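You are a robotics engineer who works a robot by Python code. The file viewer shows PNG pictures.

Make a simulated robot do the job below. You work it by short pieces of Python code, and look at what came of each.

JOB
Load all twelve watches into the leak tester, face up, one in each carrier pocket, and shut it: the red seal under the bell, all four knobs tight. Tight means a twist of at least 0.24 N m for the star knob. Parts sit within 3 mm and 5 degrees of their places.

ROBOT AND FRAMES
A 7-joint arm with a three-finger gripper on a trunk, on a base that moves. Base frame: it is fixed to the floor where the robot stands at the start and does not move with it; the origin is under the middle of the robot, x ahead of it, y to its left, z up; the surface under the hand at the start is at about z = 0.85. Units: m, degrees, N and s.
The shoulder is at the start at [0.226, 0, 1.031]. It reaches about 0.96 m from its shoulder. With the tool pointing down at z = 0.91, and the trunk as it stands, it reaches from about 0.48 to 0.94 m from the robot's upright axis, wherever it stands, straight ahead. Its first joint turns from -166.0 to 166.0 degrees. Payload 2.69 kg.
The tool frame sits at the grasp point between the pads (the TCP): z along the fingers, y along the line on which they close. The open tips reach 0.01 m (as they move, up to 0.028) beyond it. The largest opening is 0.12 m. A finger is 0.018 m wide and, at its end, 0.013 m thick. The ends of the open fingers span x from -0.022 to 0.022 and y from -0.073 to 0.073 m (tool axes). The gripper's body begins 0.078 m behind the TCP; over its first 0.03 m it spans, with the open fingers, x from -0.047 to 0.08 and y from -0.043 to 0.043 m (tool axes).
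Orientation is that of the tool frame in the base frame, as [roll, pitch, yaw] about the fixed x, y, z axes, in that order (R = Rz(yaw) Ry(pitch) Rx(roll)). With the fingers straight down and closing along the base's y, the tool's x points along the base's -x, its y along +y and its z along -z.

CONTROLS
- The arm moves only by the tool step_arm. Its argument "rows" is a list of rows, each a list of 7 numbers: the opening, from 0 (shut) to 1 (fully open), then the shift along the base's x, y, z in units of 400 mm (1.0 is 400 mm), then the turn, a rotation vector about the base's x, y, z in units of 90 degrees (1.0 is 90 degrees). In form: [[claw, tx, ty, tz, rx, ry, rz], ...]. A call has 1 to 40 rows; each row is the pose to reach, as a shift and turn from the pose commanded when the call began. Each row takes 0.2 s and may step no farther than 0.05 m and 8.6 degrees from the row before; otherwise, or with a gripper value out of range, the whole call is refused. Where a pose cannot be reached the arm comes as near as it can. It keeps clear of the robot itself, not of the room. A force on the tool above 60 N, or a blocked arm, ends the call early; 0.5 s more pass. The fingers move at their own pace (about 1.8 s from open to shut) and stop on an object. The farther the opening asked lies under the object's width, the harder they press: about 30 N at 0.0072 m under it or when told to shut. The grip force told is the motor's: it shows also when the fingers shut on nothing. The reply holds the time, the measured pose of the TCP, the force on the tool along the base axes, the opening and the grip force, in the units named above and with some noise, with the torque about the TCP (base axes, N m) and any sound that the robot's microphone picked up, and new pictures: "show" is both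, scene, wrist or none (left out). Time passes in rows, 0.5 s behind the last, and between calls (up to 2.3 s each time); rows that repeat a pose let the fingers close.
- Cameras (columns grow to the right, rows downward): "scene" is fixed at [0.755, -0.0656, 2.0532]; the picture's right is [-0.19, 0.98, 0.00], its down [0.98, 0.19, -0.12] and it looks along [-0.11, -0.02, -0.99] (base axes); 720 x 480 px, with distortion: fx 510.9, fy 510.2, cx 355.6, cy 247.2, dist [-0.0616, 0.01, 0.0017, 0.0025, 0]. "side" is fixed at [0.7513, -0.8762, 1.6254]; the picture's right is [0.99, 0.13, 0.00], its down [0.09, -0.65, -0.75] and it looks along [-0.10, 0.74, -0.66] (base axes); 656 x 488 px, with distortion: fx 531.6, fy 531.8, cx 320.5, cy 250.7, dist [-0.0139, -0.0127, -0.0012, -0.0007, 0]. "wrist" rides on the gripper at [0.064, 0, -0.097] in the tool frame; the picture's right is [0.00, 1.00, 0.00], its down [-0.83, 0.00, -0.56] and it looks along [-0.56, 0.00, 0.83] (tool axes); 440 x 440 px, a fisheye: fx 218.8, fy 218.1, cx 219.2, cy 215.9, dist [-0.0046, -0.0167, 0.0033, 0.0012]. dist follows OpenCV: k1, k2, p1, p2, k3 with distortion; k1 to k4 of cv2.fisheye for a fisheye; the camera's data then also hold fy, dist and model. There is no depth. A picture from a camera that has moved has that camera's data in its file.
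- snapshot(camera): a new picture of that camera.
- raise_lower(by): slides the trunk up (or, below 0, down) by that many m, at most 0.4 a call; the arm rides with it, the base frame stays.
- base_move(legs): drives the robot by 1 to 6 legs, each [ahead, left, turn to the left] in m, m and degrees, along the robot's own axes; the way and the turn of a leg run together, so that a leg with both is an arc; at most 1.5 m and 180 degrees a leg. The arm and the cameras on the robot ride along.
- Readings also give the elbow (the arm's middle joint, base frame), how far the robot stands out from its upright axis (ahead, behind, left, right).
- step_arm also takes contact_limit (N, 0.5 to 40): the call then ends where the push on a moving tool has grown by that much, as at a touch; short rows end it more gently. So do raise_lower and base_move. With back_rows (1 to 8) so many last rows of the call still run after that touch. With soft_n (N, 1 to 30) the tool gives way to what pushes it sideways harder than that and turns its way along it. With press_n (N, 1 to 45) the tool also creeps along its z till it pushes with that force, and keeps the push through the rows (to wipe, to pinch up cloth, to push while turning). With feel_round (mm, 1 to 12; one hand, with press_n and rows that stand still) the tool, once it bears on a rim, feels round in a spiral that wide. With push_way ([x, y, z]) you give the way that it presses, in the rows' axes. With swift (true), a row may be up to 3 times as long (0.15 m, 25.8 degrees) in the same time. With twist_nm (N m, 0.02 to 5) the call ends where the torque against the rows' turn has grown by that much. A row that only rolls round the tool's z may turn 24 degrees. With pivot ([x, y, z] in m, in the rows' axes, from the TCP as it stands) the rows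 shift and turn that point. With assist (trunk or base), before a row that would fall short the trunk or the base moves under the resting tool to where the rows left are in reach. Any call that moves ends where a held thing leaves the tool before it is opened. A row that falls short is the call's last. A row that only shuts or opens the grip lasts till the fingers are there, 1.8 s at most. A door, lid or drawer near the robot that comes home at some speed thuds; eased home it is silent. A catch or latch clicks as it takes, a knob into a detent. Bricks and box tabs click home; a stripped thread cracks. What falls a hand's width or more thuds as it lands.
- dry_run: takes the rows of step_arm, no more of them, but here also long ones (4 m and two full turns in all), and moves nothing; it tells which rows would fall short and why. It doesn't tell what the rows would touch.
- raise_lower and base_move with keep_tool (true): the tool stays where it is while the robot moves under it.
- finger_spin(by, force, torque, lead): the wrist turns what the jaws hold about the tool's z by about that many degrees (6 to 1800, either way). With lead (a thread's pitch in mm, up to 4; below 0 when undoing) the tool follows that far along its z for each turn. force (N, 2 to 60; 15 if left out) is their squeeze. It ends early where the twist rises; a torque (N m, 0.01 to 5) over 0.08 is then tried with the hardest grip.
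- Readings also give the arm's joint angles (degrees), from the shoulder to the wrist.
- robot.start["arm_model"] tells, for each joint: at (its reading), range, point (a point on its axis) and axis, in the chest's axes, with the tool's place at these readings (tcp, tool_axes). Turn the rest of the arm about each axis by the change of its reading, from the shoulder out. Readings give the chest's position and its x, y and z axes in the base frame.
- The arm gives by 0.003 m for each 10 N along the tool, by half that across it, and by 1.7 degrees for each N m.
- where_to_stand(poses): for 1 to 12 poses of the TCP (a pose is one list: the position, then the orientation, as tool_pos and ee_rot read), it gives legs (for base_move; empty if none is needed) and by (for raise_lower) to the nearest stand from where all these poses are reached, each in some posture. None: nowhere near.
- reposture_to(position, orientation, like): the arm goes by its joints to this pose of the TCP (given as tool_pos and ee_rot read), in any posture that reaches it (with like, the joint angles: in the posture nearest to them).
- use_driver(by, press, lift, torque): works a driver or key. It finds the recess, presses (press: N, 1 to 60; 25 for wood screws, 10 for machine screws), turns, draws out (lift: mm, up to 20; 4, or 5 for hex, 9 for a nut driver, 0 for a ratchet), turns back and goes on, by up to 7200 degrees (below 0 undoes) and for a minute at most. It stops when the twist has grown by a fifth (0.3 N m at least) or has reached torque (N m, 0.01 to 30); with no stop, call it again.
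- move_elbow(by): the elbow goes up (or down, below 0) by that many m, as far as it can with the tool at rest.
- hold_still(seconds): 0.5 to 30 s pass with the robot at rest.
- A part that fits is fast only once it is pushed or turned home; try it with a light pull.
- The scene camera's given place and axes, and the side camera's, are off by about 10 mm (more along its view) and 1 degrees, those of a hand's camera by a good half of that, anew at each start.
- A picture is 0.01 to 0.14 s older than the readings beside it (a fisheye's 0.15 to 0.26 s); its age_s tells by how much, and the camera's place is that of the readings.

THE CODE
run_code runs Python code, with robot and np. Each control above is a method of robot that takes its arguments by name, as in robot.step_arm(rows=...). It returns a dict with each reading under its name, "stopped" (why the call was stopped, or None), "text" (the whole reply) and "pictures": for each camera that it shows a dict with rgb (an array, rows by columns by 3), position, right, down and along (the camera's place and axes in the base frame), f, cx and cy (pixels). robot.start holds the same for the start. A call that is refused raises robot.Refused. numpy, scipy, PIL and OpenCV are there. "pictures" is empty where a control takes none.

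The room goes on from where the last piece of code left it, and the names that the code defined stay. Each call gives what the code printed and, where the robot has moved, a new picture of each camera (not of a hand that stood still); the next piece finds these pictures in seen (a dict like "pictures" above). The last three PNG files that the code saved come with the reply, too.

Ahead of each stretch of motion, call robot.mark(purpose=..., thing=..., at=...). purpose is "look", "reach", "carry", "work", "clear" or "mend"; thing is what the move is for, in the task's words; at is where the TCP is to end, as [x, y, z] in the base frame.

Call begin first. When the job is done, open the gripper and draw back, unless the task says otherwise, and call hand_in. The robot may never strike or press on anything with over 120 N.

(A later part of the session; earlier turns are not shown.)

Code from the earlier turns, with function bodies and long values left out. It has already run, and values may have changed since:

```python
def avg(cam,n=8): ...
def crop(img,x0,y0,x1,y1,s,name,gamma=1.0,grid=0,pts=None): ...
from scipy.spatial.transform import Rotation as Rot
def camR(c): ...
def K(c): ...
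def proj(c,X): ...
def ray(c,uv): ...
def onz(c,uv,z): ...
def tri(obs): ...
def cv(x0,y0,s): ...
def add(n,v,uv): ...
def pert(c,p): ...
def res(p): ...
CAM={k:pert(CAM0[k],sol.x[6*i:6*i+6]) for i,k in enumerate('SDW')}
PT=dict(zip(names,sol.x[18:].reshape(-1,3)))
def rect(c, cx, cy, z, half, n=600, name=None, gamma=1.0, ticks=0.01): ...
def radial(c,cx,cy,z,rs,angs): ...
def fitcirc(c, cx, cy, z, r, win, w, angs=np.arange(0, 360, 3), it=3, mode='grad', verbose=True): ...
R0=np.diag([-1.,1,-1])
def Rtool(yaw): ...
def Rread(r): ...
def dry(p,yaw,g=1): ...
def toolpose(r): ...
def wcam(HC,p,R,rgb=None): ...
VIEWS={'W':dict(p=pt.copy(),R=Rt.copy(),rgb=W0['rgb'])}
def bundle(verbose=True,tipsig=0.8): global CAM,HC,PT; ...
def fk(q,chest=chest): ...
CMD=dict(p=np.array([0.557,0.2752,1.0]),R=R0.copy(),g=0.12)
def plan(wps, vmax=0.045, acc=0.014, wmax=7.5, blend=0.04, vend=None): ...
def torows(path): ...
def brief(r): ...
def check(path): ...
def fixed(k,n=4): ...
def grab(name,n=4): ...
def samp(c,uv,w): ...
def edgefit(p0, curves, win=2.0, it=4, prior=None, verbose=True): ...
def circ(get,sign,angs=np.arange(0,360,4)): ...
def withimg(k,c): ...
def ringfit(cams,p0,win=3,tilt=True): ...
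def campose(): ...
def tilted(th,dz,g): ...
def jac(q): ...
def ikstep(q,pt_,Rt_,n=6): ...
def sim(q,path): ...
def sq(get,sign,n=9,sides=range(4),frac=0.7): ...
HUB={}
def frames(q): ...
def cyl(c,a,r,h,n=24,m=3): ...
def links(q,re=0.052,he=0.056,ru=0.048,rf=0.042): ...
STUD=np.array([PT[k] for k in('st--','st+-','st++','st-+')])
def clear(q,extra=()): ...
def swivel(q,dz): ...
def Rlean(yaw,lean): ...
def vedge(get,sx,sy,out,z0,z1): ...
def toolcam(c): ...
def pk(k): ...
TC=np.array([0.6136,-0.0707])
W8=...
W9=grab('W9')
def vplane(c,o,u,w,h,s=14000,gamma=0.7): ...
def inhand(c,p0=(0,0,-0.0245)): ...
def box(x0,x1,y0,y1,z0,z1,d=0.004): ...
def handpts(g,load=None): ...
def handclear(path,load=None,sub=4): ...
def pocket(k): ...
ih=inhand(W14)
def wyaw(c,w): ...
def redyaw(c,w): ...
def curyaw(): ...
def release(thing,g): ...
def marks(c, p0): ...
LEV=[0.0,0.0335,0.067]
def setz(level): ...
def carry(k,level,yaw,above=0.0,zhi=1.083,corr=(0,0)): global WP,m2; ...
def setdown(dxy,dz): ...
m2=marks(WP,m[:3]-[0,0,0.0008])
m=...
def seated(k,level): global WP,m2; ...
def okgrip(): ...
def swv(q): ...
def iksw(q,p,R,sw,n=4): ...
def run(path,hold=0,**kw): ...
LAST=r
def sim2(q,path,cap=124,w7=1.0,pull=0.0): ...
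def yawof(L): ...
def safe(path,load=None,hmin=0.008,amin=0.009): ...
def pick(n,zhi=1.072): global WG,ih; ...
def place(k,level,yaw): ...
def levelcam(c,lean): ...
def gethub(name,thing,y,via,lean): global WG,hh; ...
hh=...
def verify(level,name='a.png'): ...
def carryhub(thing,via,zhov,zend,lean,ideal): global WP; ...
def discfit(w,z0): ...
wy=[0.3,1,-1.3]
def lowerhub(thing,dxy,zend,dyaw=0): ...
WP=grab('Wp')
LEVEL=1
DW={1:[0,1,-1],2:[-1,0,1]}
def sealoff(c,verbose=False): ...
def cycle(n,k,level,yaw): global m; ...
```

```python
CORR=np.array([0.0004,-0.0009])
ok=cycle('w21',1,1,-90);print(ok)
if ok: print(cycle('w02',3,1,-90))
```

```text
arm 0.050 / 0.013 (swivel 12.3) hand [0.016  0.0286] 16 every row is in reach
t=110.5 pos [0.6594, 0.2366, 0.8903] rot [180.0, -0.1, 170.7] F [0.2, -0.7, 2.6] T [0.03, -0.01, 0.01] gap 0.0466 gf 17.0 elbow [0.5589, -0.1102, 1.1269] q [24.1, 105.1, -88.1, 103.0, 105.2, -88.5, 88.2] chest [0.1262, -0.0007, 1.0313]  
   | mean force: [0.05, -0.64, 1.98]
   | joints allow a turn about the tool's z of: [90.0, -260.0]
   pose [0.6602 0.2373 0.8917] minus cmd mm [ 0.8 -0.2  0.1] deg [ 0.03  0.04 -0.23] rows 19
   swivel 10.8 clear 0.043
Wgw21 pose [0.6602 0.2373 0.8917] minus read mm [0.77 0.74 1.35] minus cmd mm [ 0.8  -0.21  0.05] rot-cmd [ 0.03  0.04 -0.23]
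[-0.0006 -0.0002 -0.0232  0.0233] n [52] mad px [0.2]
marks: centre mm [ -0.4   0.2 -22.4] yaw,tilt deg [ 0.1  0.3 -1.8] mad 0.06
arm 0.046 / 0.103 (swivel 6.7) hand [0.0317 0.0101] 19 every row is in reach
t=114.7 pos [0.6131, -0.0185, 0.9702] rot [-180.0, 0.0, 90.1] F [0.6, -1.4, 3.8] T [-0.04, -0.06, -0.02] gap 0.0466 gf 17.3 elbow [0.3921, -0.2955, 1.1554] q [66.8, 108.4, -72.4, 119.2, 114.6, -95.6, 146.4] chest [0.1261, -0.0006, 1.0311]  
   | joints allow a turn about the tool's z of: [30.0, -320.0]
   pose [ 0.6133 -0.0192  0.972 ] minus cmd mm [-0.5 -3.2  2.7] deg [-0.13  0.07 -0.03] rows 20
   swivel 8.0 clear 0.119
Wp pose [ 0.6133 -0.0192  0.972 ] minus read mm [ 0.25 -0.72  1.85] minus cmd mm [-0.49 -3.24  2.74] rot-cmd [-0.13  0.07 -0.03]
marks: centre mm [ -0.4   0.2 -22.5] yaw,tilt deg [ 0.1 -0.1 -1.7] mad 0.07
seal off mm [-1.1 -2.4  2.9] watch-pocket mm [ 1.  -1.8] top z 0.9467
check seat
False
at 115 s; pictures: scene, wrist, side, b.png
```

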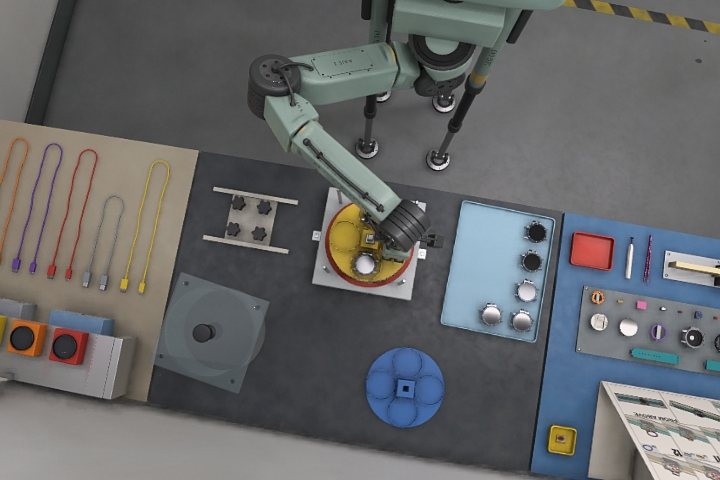

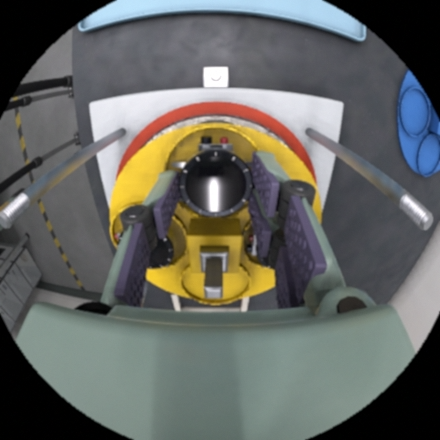

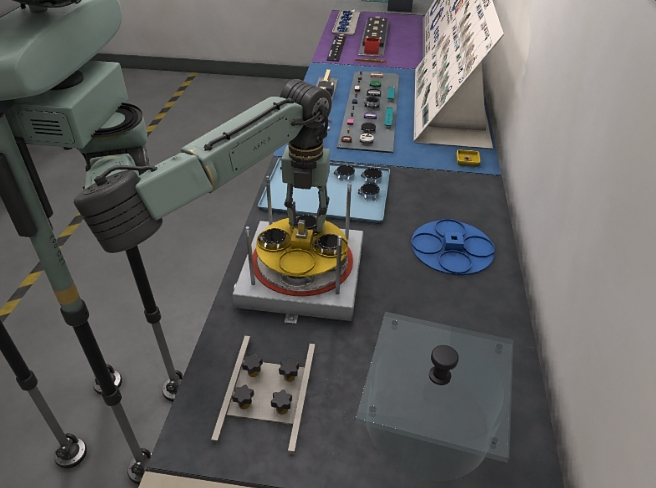

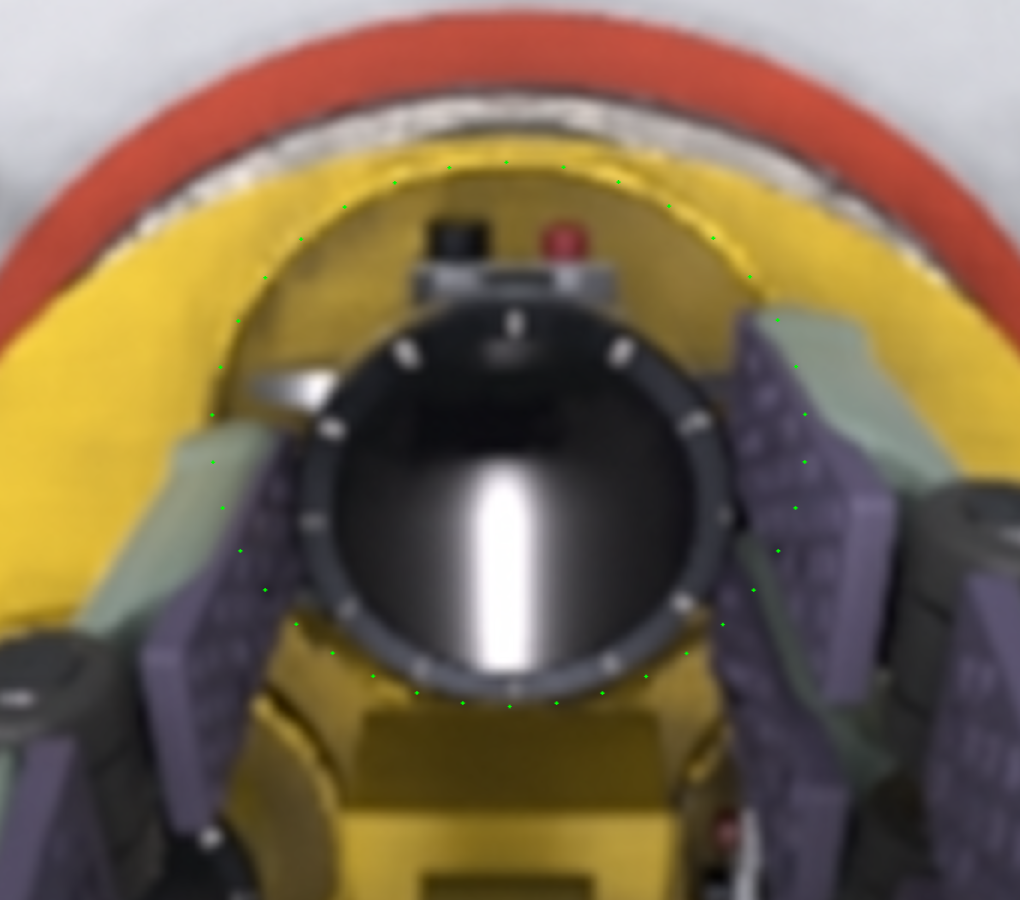

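```python
def sealpose(c,verbose=False):
    s=edgefit([0.6135,-0.0704,0.8915,0.1029],[(c,circ(lambda p:p,-1,np.arange(0,360,3)),[1,-1.1,0.0],'grad')],win=4,prior=lambda q:[(q[3]-0.1029)*1e5],verbose=verbose)
    return s[:3]-[0.6135,-0.0704,0.8915]
def seal_arc(c,a0,a1):
    s=edgefit([0.6135,-0.0704,0.8915,0.1029],[(c,circ(lambda p:p,-1,np.arange(a0,a1,2)),[1,-1,0.0],'grad')],win=4,prior=lambda q:[(q[3]-0.1029)*1e5])
    return s[:3]-[0.6135,-0.0704,0.8915]
pc,Rc=campose();wc=pc+Rc@R0.T@m2[:3]
so=seal_arc(WP,35,146);print('seal',so,'watch-pocket',(wc-so)[:2]-pocket(1),(wc-so)[2])
t=pocket(1)
for z in (0.9335,0.935,0.9365):
    f=edgefit([t[0],t[1],z+so[2],0.0335],[(WP,circ(lambda p:p,1,np.arange(20,170,4)),[1,1,0],'peak')],win=3,prior=lambda q:[(q[3]-0.0335)*1e5,(q[2]-z-so[2])*1e5]);print(wc[:2]-f[:2])
```

```text
[ 0.6125 -0.0733  0.8927  0.1029] n [56] mad px [0.07]
seal [-0.001  -0.0029  0.0012] watch-pocket [ 0.0009 -0.0012] 0.9482981804746639
[ 0.6124 -0.0167  0.9347  0.0335] n [25] mad px [0.35]
[ 0.0011 -0.0021]
[ 0.6123 -0.0165  0.9362  0.0335] n [24] mad px [0.3]
[ 0.0012 -0.0023]
[ 0.6123 -0.0163  0.9377  0.0335] n [26] mad px [0.21]
[ 0.0012 -0.0026]
at 115 s; pictures: none, as the robot has not moved
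```

```python
p=CMD['p'].copy();R=CMD['R'];g=CMD['g']
robot.mark(purpose='carry',thing='watch',at=list(p+[-0.0009,0.0014,0.0005]))
run([(p+[-0.0003,0.0005,0.0012],R,g),(p+[-0.0009,0.0014,0.0012],R,g),(p+[-0.0009,0.0014,0.0005],R,g)])
release('watch',0.054);ok=seated(1,1);print(ok)
crop(WP['rgb'],130,100,300,250,6,'a.png')
CORR=np.array([0.0001,-0.0004])
if ok: print(cycle('w02',3,1,-90))
```

```text
t=115.4 pos [0.6134, -0.0148, 0.97] rot [-179.8, 0.1, 90.1] F [-0.5, -0.3, 0.7] T [-0.05, -0.01, 0.0] gap 0.0466 gf 17.6 elbow [0.3936, -0.2982, 1.1578] q [66.5, 108.5, -72.4, 119.4, 114.9, -95.6, 146.8] chest [0.1263, -0.0006, 1.0309]  
   | joints allow a turn about the tool's z of: [30.0, -320.0]
   pose [ 0.613  -0.0162  0.9713] minus cmd mm [ 0.  -1.6  1.5] deg [-0.08  0.26  0.09] rows 3
   swivel 8.1 clear 0.119
t=116.0 pos [0.6118, -0.0157, 0.9684] rot [-179.8, 0.1, 90.1] F [-0.6, 0.6, 0.0] T [0.01, -0.01, 0.02] gap 0.0544 gf 0.0 elbow [0.3921, -0.296, 1.1526] q [66.5, 108.4, -72.5, 119.4, 114.8, -95.5, 146.8] chest [0.1263, -0.0006, 1.031]  
   | mean force: [-0.04, -0.2, -0.09]
   | joints allow a turn about the tool's z of: [30.0, -320.0]
   pose [ 0.613  -0.016   0.9689] minus cmd mm [ 0.  -1.4 -0.9] deg [-0.11  0.16  0.04] rows 1
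   swivel 8.1 clear 0.118
Wp pose [ 0.613  -0.016   0.9689] minus read mm [ 1.18 -0.28  0.52] minus cmd mm [ 0.03 -1.4  -0.89] rot-cmd [-0.11  0.16  0.04]
marks: centre mm [  0.1  -0.1 -21.9] yaw,tilt deg [ 0.3 -0.3  0.6] mad 0.07
watch-pocket mm [-0.6  0.9] top z 0.9469 (seat 0.9467) true tool - cmd mm [ 0.2  1.  -1. ]
True
arm 0.043 / 0.027 (swivel 7.7) hand [0.029  0.0289] 22 every row is in reach
t=121.9 pos [0.519, 0.3129, 0.8912] rot [179.9, -0.1, -177.0] F [-0.2, -0.4, 2.3] T [0.04, 0.0, 0.01] gap 0.0465 gf 16.9 elbow [0.5758, -0.0493, 1.1171] q [13.1, 102.9, -83.2, 116.4, 104.6, -90.1, 101.1] chest [0.1262, -0.0007, 1.0314]  
   | mean force: [0.11, 0.11, 1.43]
   | joints allow a turn about the tool's z of: [70.0, -270.0]
   pose [0.5205 0.3133 0.8928] minus cmd mm [ 0.3 -0.2  1.2] deg [0.06 0.11 0.13] rows 25
   swivel 7.6 clear 0.043
Wgw02 pose [0.5205 0.3133 0.8928] minus read mm [1.49 0.36 1.58] minus cmd mm [ 0.29 -0.19  1.18] rot-cmd [0.06 0.11 0.13]
[-0.0002 -0.     -0.0245  0.0233] n [51] mad px [0.12]
marks: centre mm [ -0.4   0.1 -23.1] yaw,tilt deg [ 0.   0.6 -0.1] mad 0.09
arm 0.045 / 0.122 (swivel -2.9) hand [0.0223 0.0121] 22 every row is in reach
t=126.7 pos [0.613, -0.1278, 0.9702] rot [179.9, -0.1, 90.0] F [-0.1, 0.5, 0.2] T [-0.02, 0.02, -0.04] gap 0.0465 gf 17.4 elbow [0.3248, -0.3331, 1.1227] q [78.6, 103.0, -70.4, 115.5, 110.5, -101.3, 131.3] chest [0.1259, 0.0011, 1.0294]  
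   | joints allow a turn about the tool's z of: [40.0, -300.0]
   pose [ 0.6125 -0.1286  0.972 ] minus cmd mm [-1.  -1.1  2. ] deg [ 0.09 -0.11 -0.13] rows 23
   swivel 1.0 clear 0.123
Wp pose [ 0.6125 -0.1286  0.972 ] minus read mm [-0.46 -0.75  1.8 ] minus cmd mm [-1.03 -1.09  2.02] rot-cmd [ 0.09 -0.11 -0.13]
marks: centre mm [ -0.3   0.1 -23.3] yaw,tilt deg [ 0.   0.1 -0.2] mad 0.07
seal off mm [-1.5 -2.5 -2. ] watch-pocket mm [0.7 1. ] top z 0.9506
t=127.2 pos [0.613, -0.1279, 0.9701] rot [179.9, -0.1, 90.0] F [0.1, 0.7, -0.3] T [0.04, -0.01, 0.01] gap 0.0544 gf 0.2 elbow [0.3248, -0.3331, 1.1227] q [78.6, 103.0, -70.4, 115.5, 110.5, -101.3, 131.3] chest [0.1259, 0.0011, 1.0293]  
   | mean force: [0.26, -0.25, -0.09]
   | joints allow a turn about the tool's z of: [40.0, -300.0]
   pose [ 0.6125 -0.1287  0.9719] minus cmd mm [-1.  -1.2  1.9] deg [ 0.09 -0.1  -0.12] rows 1
   swivel 1.0 clear 0.123
Wp pose [ 0.6125 -0.1287  0.9719] minus read mm [-0.47 -0.75  1.8 ] minus cmd mm [-1.04 -1.19  1.92] rot-cmd [ 0.09 -0.1  -0.12]
marks: centre mm [ -0.5   0.  -23.1] yaw,tilt deg [ 0. -0.  0.] mad 0.07
watch-pocket mm [0.2 1.2] top z 0.9489 (seat 0.9467) true tool - cmd mm [0.2 1.4 2.1]
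False
at 127 s; pictures: scene, wrist, side, a.png, b.png
```

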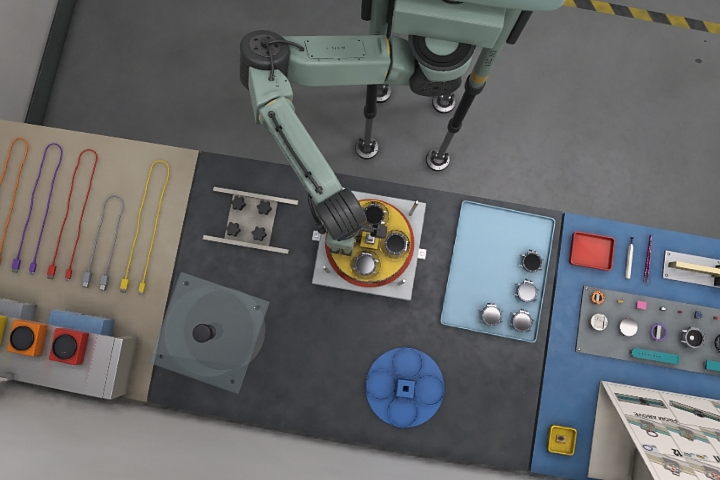

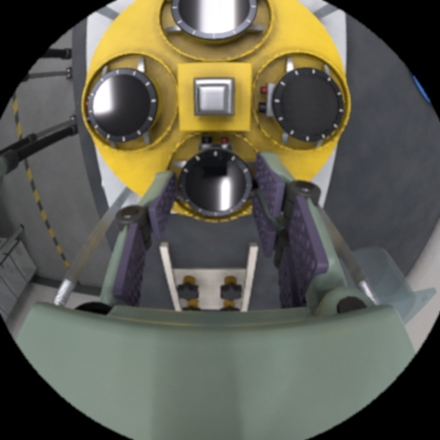

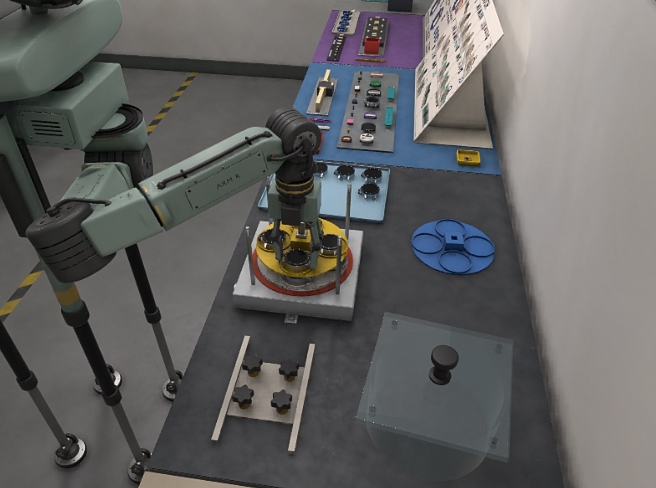

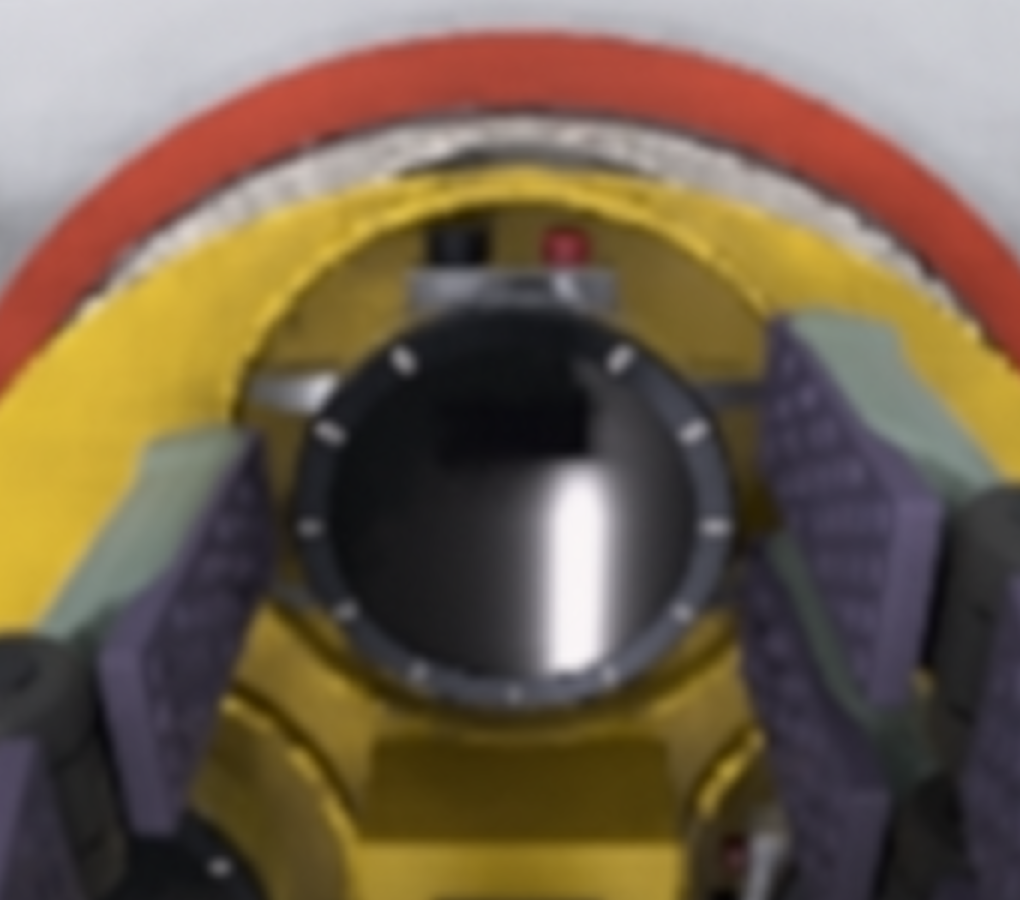

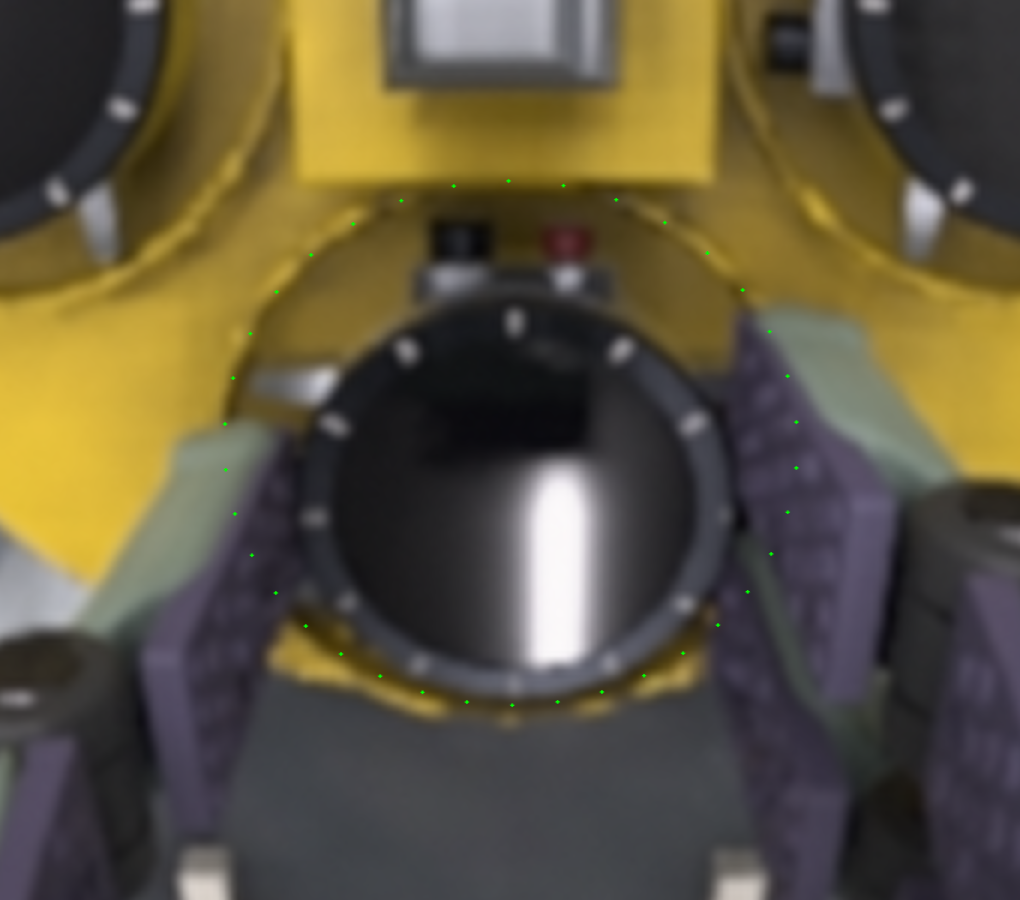

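```python
def gethub(name,thing,y,via,lean,ymid=1.0):
    global WG,hh
    H=HUB[name];p=CMD['p'].copy();y0=curyaw();R=Rlean(y,lean)
    gp=np.array([H[0]-0.0003,H[1]-0.0010,0.8660])-0.021*R[:,2];u=(gp[:2]-[0.226,0]);u/=np.linalg.norm(u)
    path=plan([(np.r_[p[:2],1.072],y0,0.056,0.025),(np.r_[via,1.072],Rlean(y0+(y-y0)*ymid,lean),None,0.05),(np.r_[gp[:2]-0.018*u,0.955],R,None,0.03),(gp+np.r_[-0.003*u,0.028],R,None,0.012),(gp,R)],acc=0.012,vend=0.007,wmax=8)
    Q=sim2(np.array(LAST['joint angles']),path,115,1);print(np.round(Q[:,3]),np.round([clear(k) for k in Q],3))
    if not safe(path,amin=0.015): return False
    robot.mark(purpose='reach',thing=thing,at=list(gp))
    run(path+[path[-1],(gp,R,0.031)],hold=1)
    WG=grab('Wg');VIEWS.pop('Wg');return True
LEAN=1.2;wbl=[-1,0,1]
if gethub('hubB','blue carrier',3.4,(0.80,0.0),LEAN,0.8):
    crop(WG['rgb'],150,130,290,260,7,'b.png',grid=10)
    T=levelcam(WG,LEAN)
    hh=edgefit([0.002,0,-0.013,0.0063,0],[(T,sq(lambda p:p,1),[0,0.5,1],'grad')],win=4,prior=lambda q:[(q[2]+0.0135)*1e5]);print(np.degrees(hh[4]))
    dd=edgefit([hh[0],hh[1],-0.037,0.091],[(T,circ(lambda p:p,-1,np.arange(80,280,4)),wbl,'grad')],win=4,prior=lambda q:[(q[3]-0.091)*1e5])
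    verify(1)
```

```text
[115. 113. 111. 106. 102. 100.  96.  93.  90.  86.  82.  77.  72.  66.  61.  54.  46.  40.  38.  37.  38.  38.] [0.127 0.141 0.164 0.193 0.189 0.179 0.159 0.14  0.122 0.107 0.094 0.084 0.076 0.06  0.044 0.036 0.038 0.042 0.033 0.032 0.032 0.032]
arm 0.032 / 0.036 (swivel -3.6) hand [0.0278 0.0297] 22 every row is in reach
t=133.3 pos [0.9239, 0.0645, 0.8877] rot [179.7, 1.1, -176.6] F [-0.9, 2.6, 5.5] T [-0.1, -0.25, -0.08] gap 0.0382 gf 29.4 elbow [0.5818, -0.0565, 1.0736] q [14.3, 96.0, -84.7, 38.9, 89.6, -96.9, 21.4] chest [0.1263, -0.0001, 1.032]  
   | mean force: [0.53, 1.04, 3.54]
   | joints allow a turn about the tool's z of: [150.0, -190.0]
   pose [0.9242 0.0664 0.8887] minus cmd mm [-1.3  0.9  1.7] deg [ 0.35  0.16 -0.09] rows 25
   swivel -3.0 clear 0.034
Wg pose [0.9242 0.0664 0.8887] minus read mm [0.33 1.91 1.02] minus cmd mm [-1.33  0.88  1.73] rot-cmd [ 0.35  0.16 -0.09]
[ 0.0026 -0.0002 -0.0135  0.0063  0.0078] n [36] mad px [0.13]
0.4467753685322016
[ 0.003  -0.0005 -0.0358  0.091 ] n [49] mad px [0.14]
pocket 0 offset mm [-1.3  4. ] z mm -5.4
pocket 1 offset mm [-1.4  0.4] z mm -1.8
pocket 2 offset mm [-0.1  1.8] z mm -3.1
pocket 3 offset mm [ 0.1 -0.1] z mm -0.9
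at 133 s; pictures: scene, wrist, side, b.png, a.png
```

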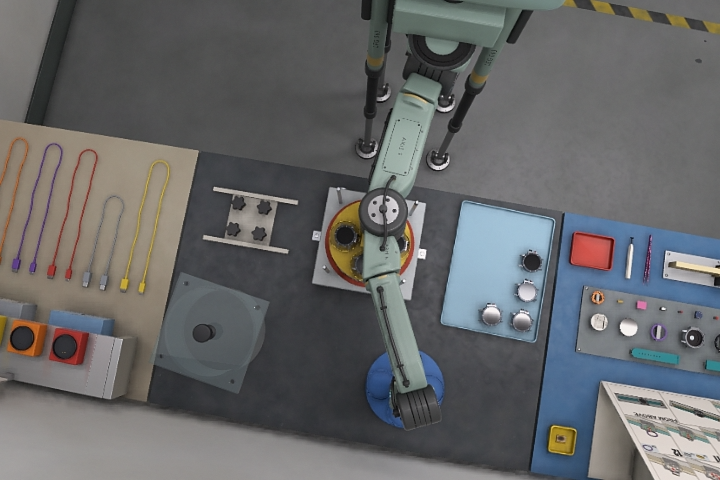

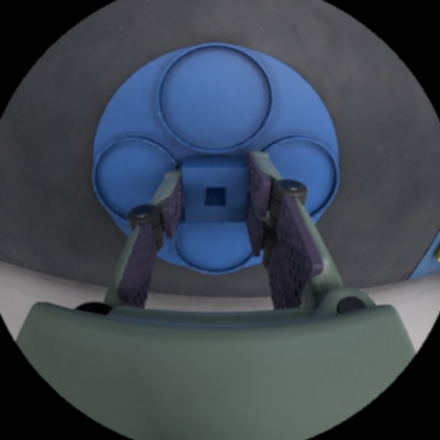

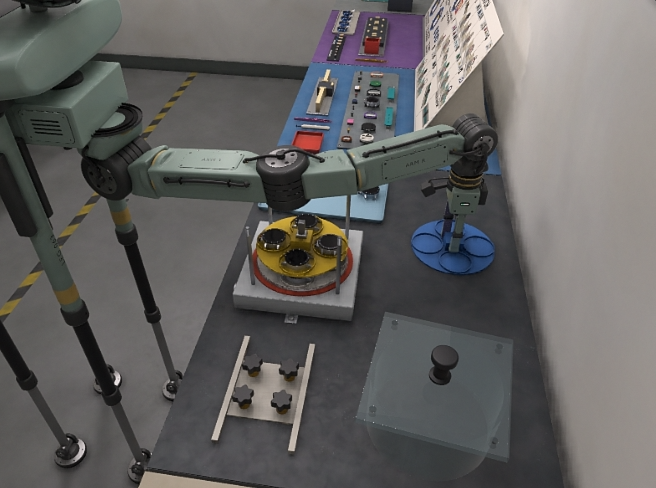

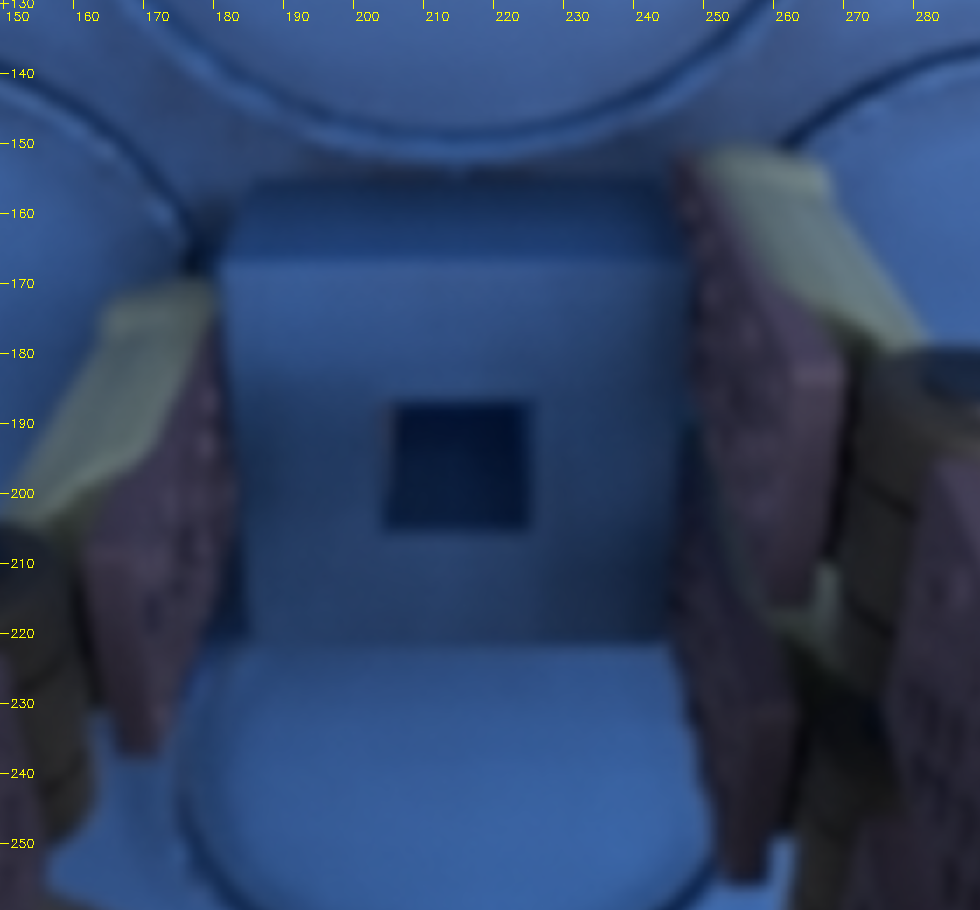

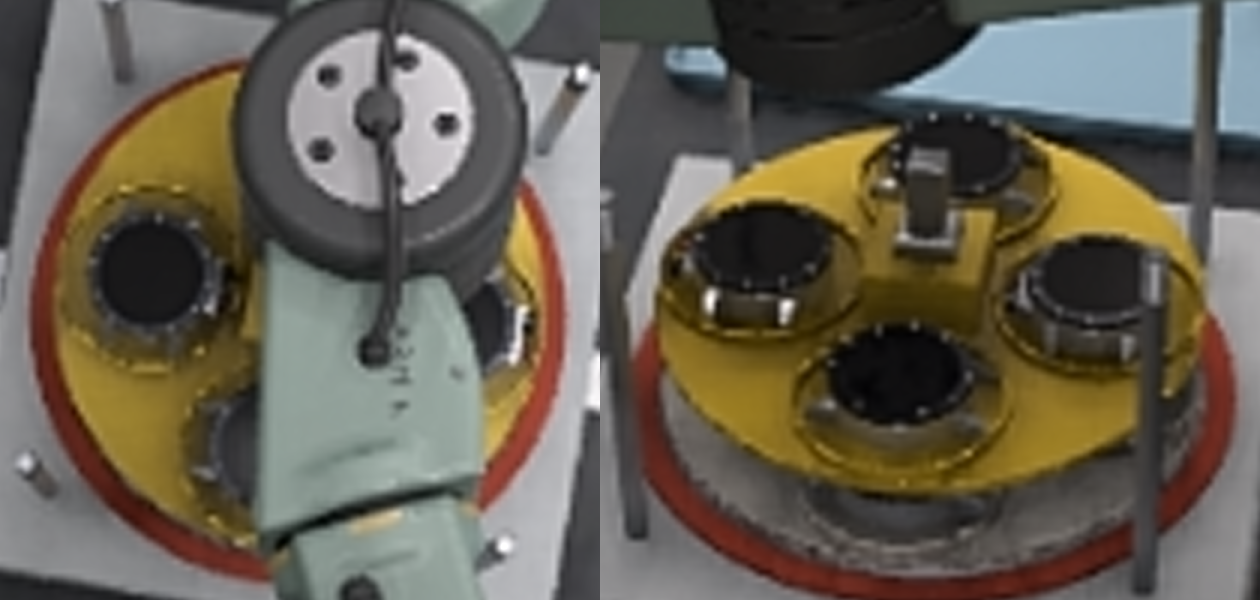

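```python
D=fixed('D',8)
for k in range(4):
    c=pocket(k);zt=0.9120+LEV[1]-0.0010
    f=edgefit([c[0],c[1],zt,0.0233],[(D,circ(lambda p:p,1,np.arange(0,360,6)),[1,1,0],'grad')],win=1.5,prior=lambda q:[(q[3]-0.0233)*3e3,(q[2]-zt)*1e5],verbose=False)
    f2=edgefit([c[0]-0.001,c[1]-0.002,zt+0.002,0.0233],[(WP,circ(lambda p:p,1,np.arange(0,360,6)),[1,1,-1],'grad')],win=4,prior=lambda q:[(q[3]-0.0233)*1e5],verbose=False)
    print(k,'side',np.round((f[:2]-c)*1000,1),'wrist',np.round((f2[:2]-c-sealoff(WP)[:2])*1000,1),round((f2[2]-zt)*1000,1))
if carryhub('blue carrier',(0.825,0.02),1.033,1.0015,LEAN,np.array([0.6127,-0.0709])):
    H=HUB['hubB'];ref=edgefit([H[0],H[1],0.852,0.091],[(CAM['S'],circ(lambda p:p,-1,np.arange(-130,110,4)),wbl,'grad'),(CAM['D'],circ(lambda p:p,-1,np.r_[15:62:3,115:170:3]),wbl,'grad')],win=2,prior=lambda q:[(q[3]-0.0910)*1e5]);print('hub rel disc',H[:3]-ref[:3])
    f=discfit(wbl,0.9955);print('disc - post mm',np.round((f[:2]-TC)*1000,1))
    crop(WP['rgb'],170,150,260,240,10,'b.png',grid=10,gamma=0.6)
    D=fixed('D');crop(D['rgb'],240,160,365,300,7,'a.png')
```

```text
0 side [-0.5 -1.1] wrist [-0.4 -0.8] 2.8
1 side [-1.1 -0.7] wrist [-0.4  0.6] 3.8
2 side [ 0.3 -0.7] wrist [ 1.1 -0.3] 4.5
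3 side [0.3 0.4] wrist [0.6 2. ] 6.7
[ 38.  38.  40.  45.  51.  54.  57.  60.  70.  79.  87.  95. 101. 106. 110. 112. 113. 113.] [0.033 0.034 0.04  0.036 0.041 0.048 0.06  0.074 0.082 0.091 0.104 0.125 0.148 0.169 0.165 0.154 0.146 0.143] [0.0171 0.024 ]
18 every row is in reach
t=137.4 pos [0.6134, -0.0702, 1.0324] rot [179.9, 1.2, 179.6] F [0.4, -0.1, -0.9] T [-0.02, -0.01, 0.01] gap 0.0382 gf 29.8 elbow [0.3654, -0.3118, 1.1508] q [71.3, 106.6, -63.3, 113.5, 115.9, -105.5, 50.1] chest [0.1256, 0.0004, 1.0332]  
   | mean force: [0.06, -0.03, -1.83]
   | joints allow a turn about the tool's z of: [50.0, -220.0]
   pose [ 0.6142 -0.07    1.0341] minus cmd mm [1.5 0.9 1.1] deg [ 0.03 -0.12 -0.27] rows 20
   swivel 0.2 clear 0.156
Wp pose [ 0.6142 -0.07    1.0341] minus read mm [0.76 0.19 1.71] minus cmd mm [1.46 0.89 1.11] rot-cmd [ 0.03 -0.12 -0.27]
[0.9264 0.0662 0.8528 0.091 ] n [60, 35] mad px [0.07, 0.07]
hub rel disc [-0.0002  0.0003  0.0217]
[ 0.6161 -0.07    0.9953  0.091 ] n [58, 34] mad px [0.2, 0.07]
disc - post mm [2.5 0.7]
at 137 s; pictures: scene, wrist, side, b.png, a.png
```

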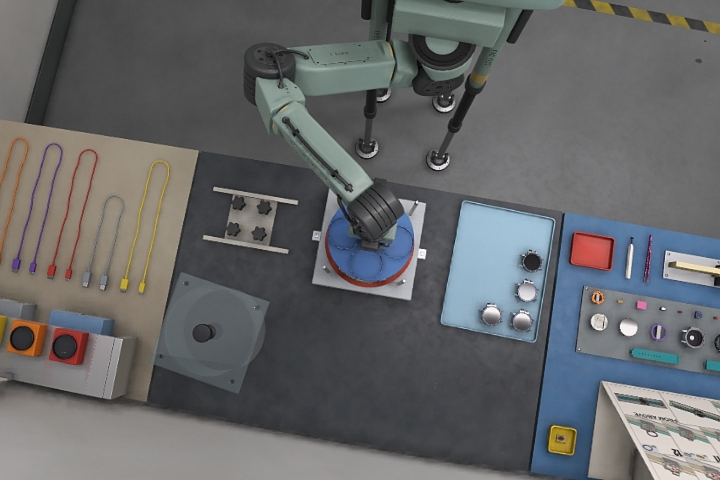

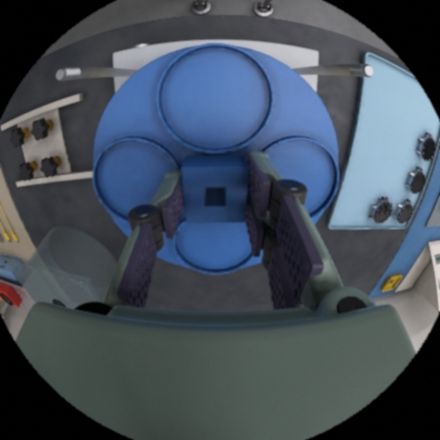

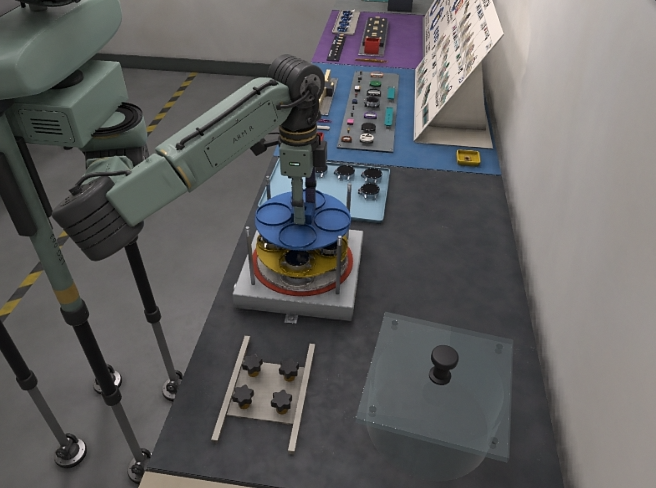

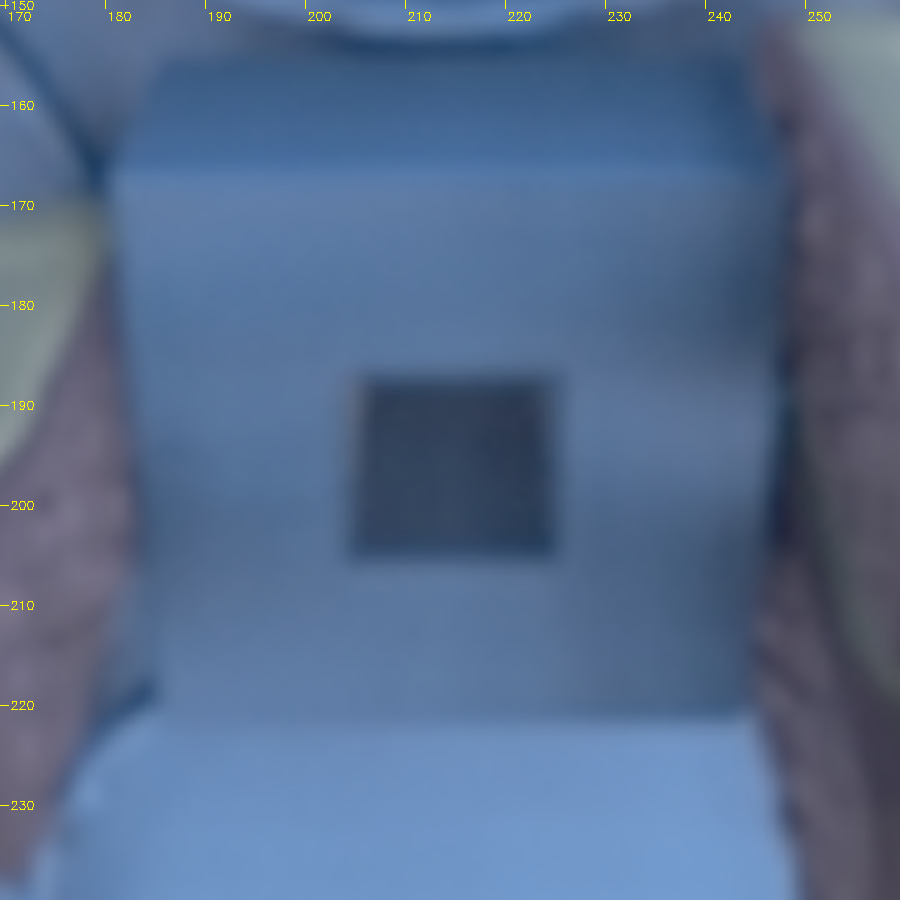

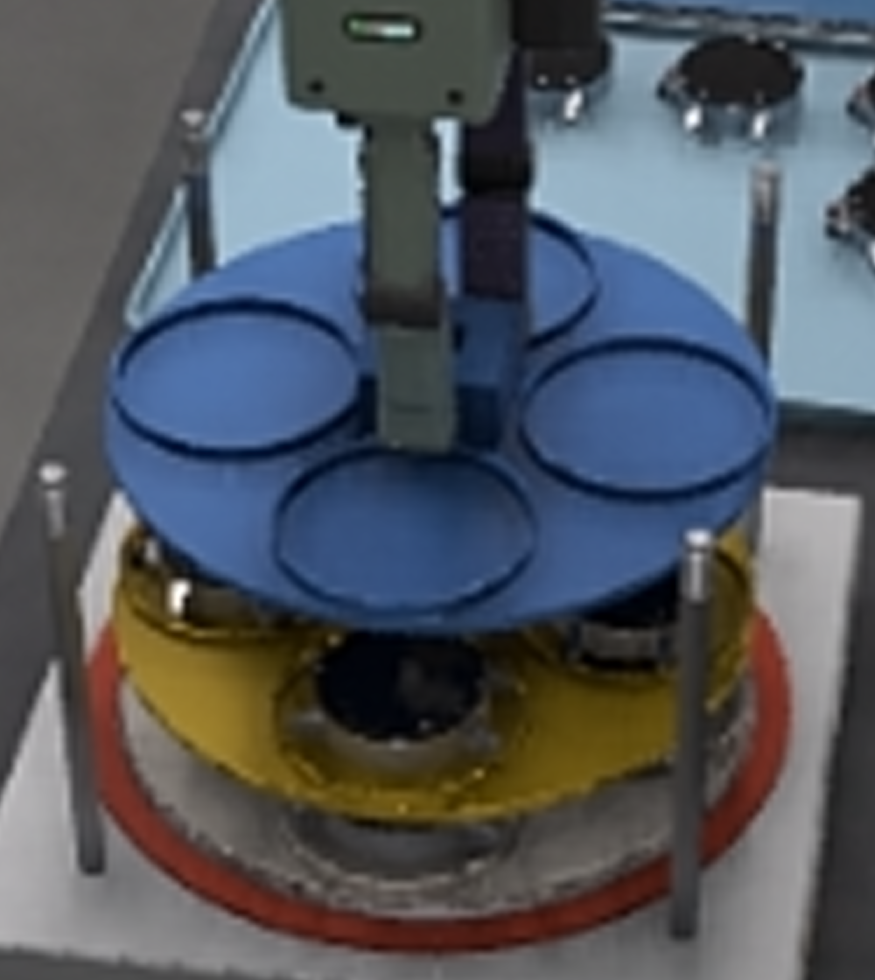

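```python
def line3(a,b,out,n=15):
    a=np.array(a,float);b=np.array(b,float)
    def fn(p):
        X=a+np.linspace(0,1,n)[:,None]*(b-a)+p[:3];return X,X+1e-4*np.array(out,float),X+1e-4*(b-a)
    return fn
def plateoff(c):
    zc=0.8878;x0=0.4998;y0=-0.1848;y1=0.0438
    cur=[(c,line3((x0,-0.175,zc),(x0,-0.155,zc),(1,0,0)),[1,1,1],'grad'),(c,line3((x0,0.0,zc),(x0,0.035,zc),(1,0,0)),[1,1,1],'grad'),(c,line3((0.503,y0,zc),(0.522,y0,zc),(0,1,0)),[1,1,1],'grad'),(c,line3((0.503,y1,zc),(0.522,y1,zc),(0,-1,0)),[1,1,1],'grad')]
    return edgefit([0,0,0],cur,win=3)
o=plateoff(WP);o8=plateoff(W8);o9=plateoff(W9)
db=edgefit([0.617,-0.0705,0.998,0.091],[(WP,circ(lambda p:p,-1,np.arange(80,280,4)),wbl,'grad')],win=4,prior=lambda q:[(q[3]-0.091)*1e5])
d8=edgefit([0.614,-0.0715,0.937,0.091],[(W8,circ(lambda p:p,-1,np.r_[80:150:4,210:280:4]),[1,1,0],'grad')],win=3,prior=lambda q:[(q[3]-0.091)*1e5])
print('blue now',(db[:2]-o[:2]-TC)*1000,' white hover (true about +0.1,-0.8)',(d8[:2]-o8[:2]-TC)*1000)
S=fixed('S',8);D=fixed('D',8)
print('scene only');edgefit([0.615,-0.07,0.9955,0.091],[(S,circ(lambda p:p,-1,np.arange(-130,110,4)),wbl,'grad')],win=2,prior=lambda q:[(q[2]-0.9955)*1e5])
print('side only');edgefit([0.615,-0.07,0.9955,0.091],[(D,circ(lambda p:p,-1,np.arange(0,360,4)),wbl,'grad')],win=2,prior=lambda q:[(q[2]-0.9955)*1e5])
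print(PT['post'],STUD.mean(0))
```

```text
[ 0.0003 -0.0006  0.0011] n [15, 15, 13, 13] mad px [0.1, 0.1, 0.1, 0.09]
[-0.0011 -0.0002 -0.0011] n [15, 15, 12, 12] mad px [0.0, 0.0, 0.01, 0.0]
[-0.0004  0.      0.0008] n [15, 15, 12, 12] mad px [0.1, 0.1, 0.01, 0.08]
[ 0.6177 -0.0704  0.9987  0.091 ] n [50] mad px [0.14]
[ 0.6149 -0.0715  0.9376  0.091 ] n [29] mad px [0.19]
blue now [3.7639 0.93  ]  white hover (true about +0.1,-0.8) [ 2.3587 -0.5724]
scene only
[ 0.6174 -0.07    0.9955  0.0901] n [58] mad px [0.2]
side only
[ 0.6159 -0.071   0.9955  0.0914] n [79] mad px [0.26]
[ 0.6129 -0.0711  0.9877] [ 0.613  -0.0704  1.0263]
at 137 s; pictures: none, as the robot has not moved
```

```python
p=CMD['p']+[-0.0024,-0.0005,0];R=Rot.from_euler('z',0.1,degrees=True).as_matrix()@CMD['R'];g=CMD['g']
zs=np.r_[p[2]-0.0005,p[2]-0.0015,p[2]-0.003,p[2]-0.005,p[2]-0.0075,np.arange(p[2]-0.011,0.998,-0.004),0.9955]
robot.mark(purpose='carry',thing='blue carrier',at=[p[0],p[1],1.0015])
r=run([(np.r_[p[:2],z],R,g) for z in zs],contact_limit=7)
if r['stopped']: CMD['p'][2]=0.5*(CMD['p'][2]+r['tool_pos'][2]+0.0017)-0.0004
WP=grab('Wp');VIEWS.pop('Wp');f=discfit(wbl,CMD['p'][2]-0.0375)
crop(WP['rgb'],150,130,290,310,6,'b.png',grid=10,gamma=0.7)
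```

```text
t=140.6 pos [0.61, -0.0717, 1.0009] rot [179.9, 1.3, 179.7] F [1.1, -0.5, 0.7] T [0.01, 0.02, -0.03] gap 0.0382 gf 29.0 elbow [0.3636, -0.3207, 1.1373] q [72.4, 104.3, -65.9, 117.0, 113.4, -103.0, 50.7] chest [0.1256, 0.0015, 1.0327] STOP stopped in row 13: the force on the tool changed by as much as was asked; the commanded pose now lies on the row's line, as far along as the tool got
   | joints allow a turn about the tool's z of: [70.0, -220.0]
   | stopped in row 13: the force on the tool changed by as much as was asked; the commanded pose now lies on the row's line, as far along as the tool got
   pose [ 0.6105 -0.0712  1.0022] minus cmd mm [0.2 0.2 0. ] deg [ 0.13 -0.03 -0.32] rows 13
   swivel 0.2 clear 0.133
Wp pose [ 0.6105 -0.0712  1.0022] minus read mm [0.51 0.51 1.31] minus cmd mm [0.21 0.21 0.21] rot-cmd [ 0.13 -0.03 -0.32]
[ 0.6132 -0.0709  0.9639  0.091 ] n [59, 34] mad px [0.19, 0.07]
at 141 s; pictures: scene, wrist, side, b.png
```

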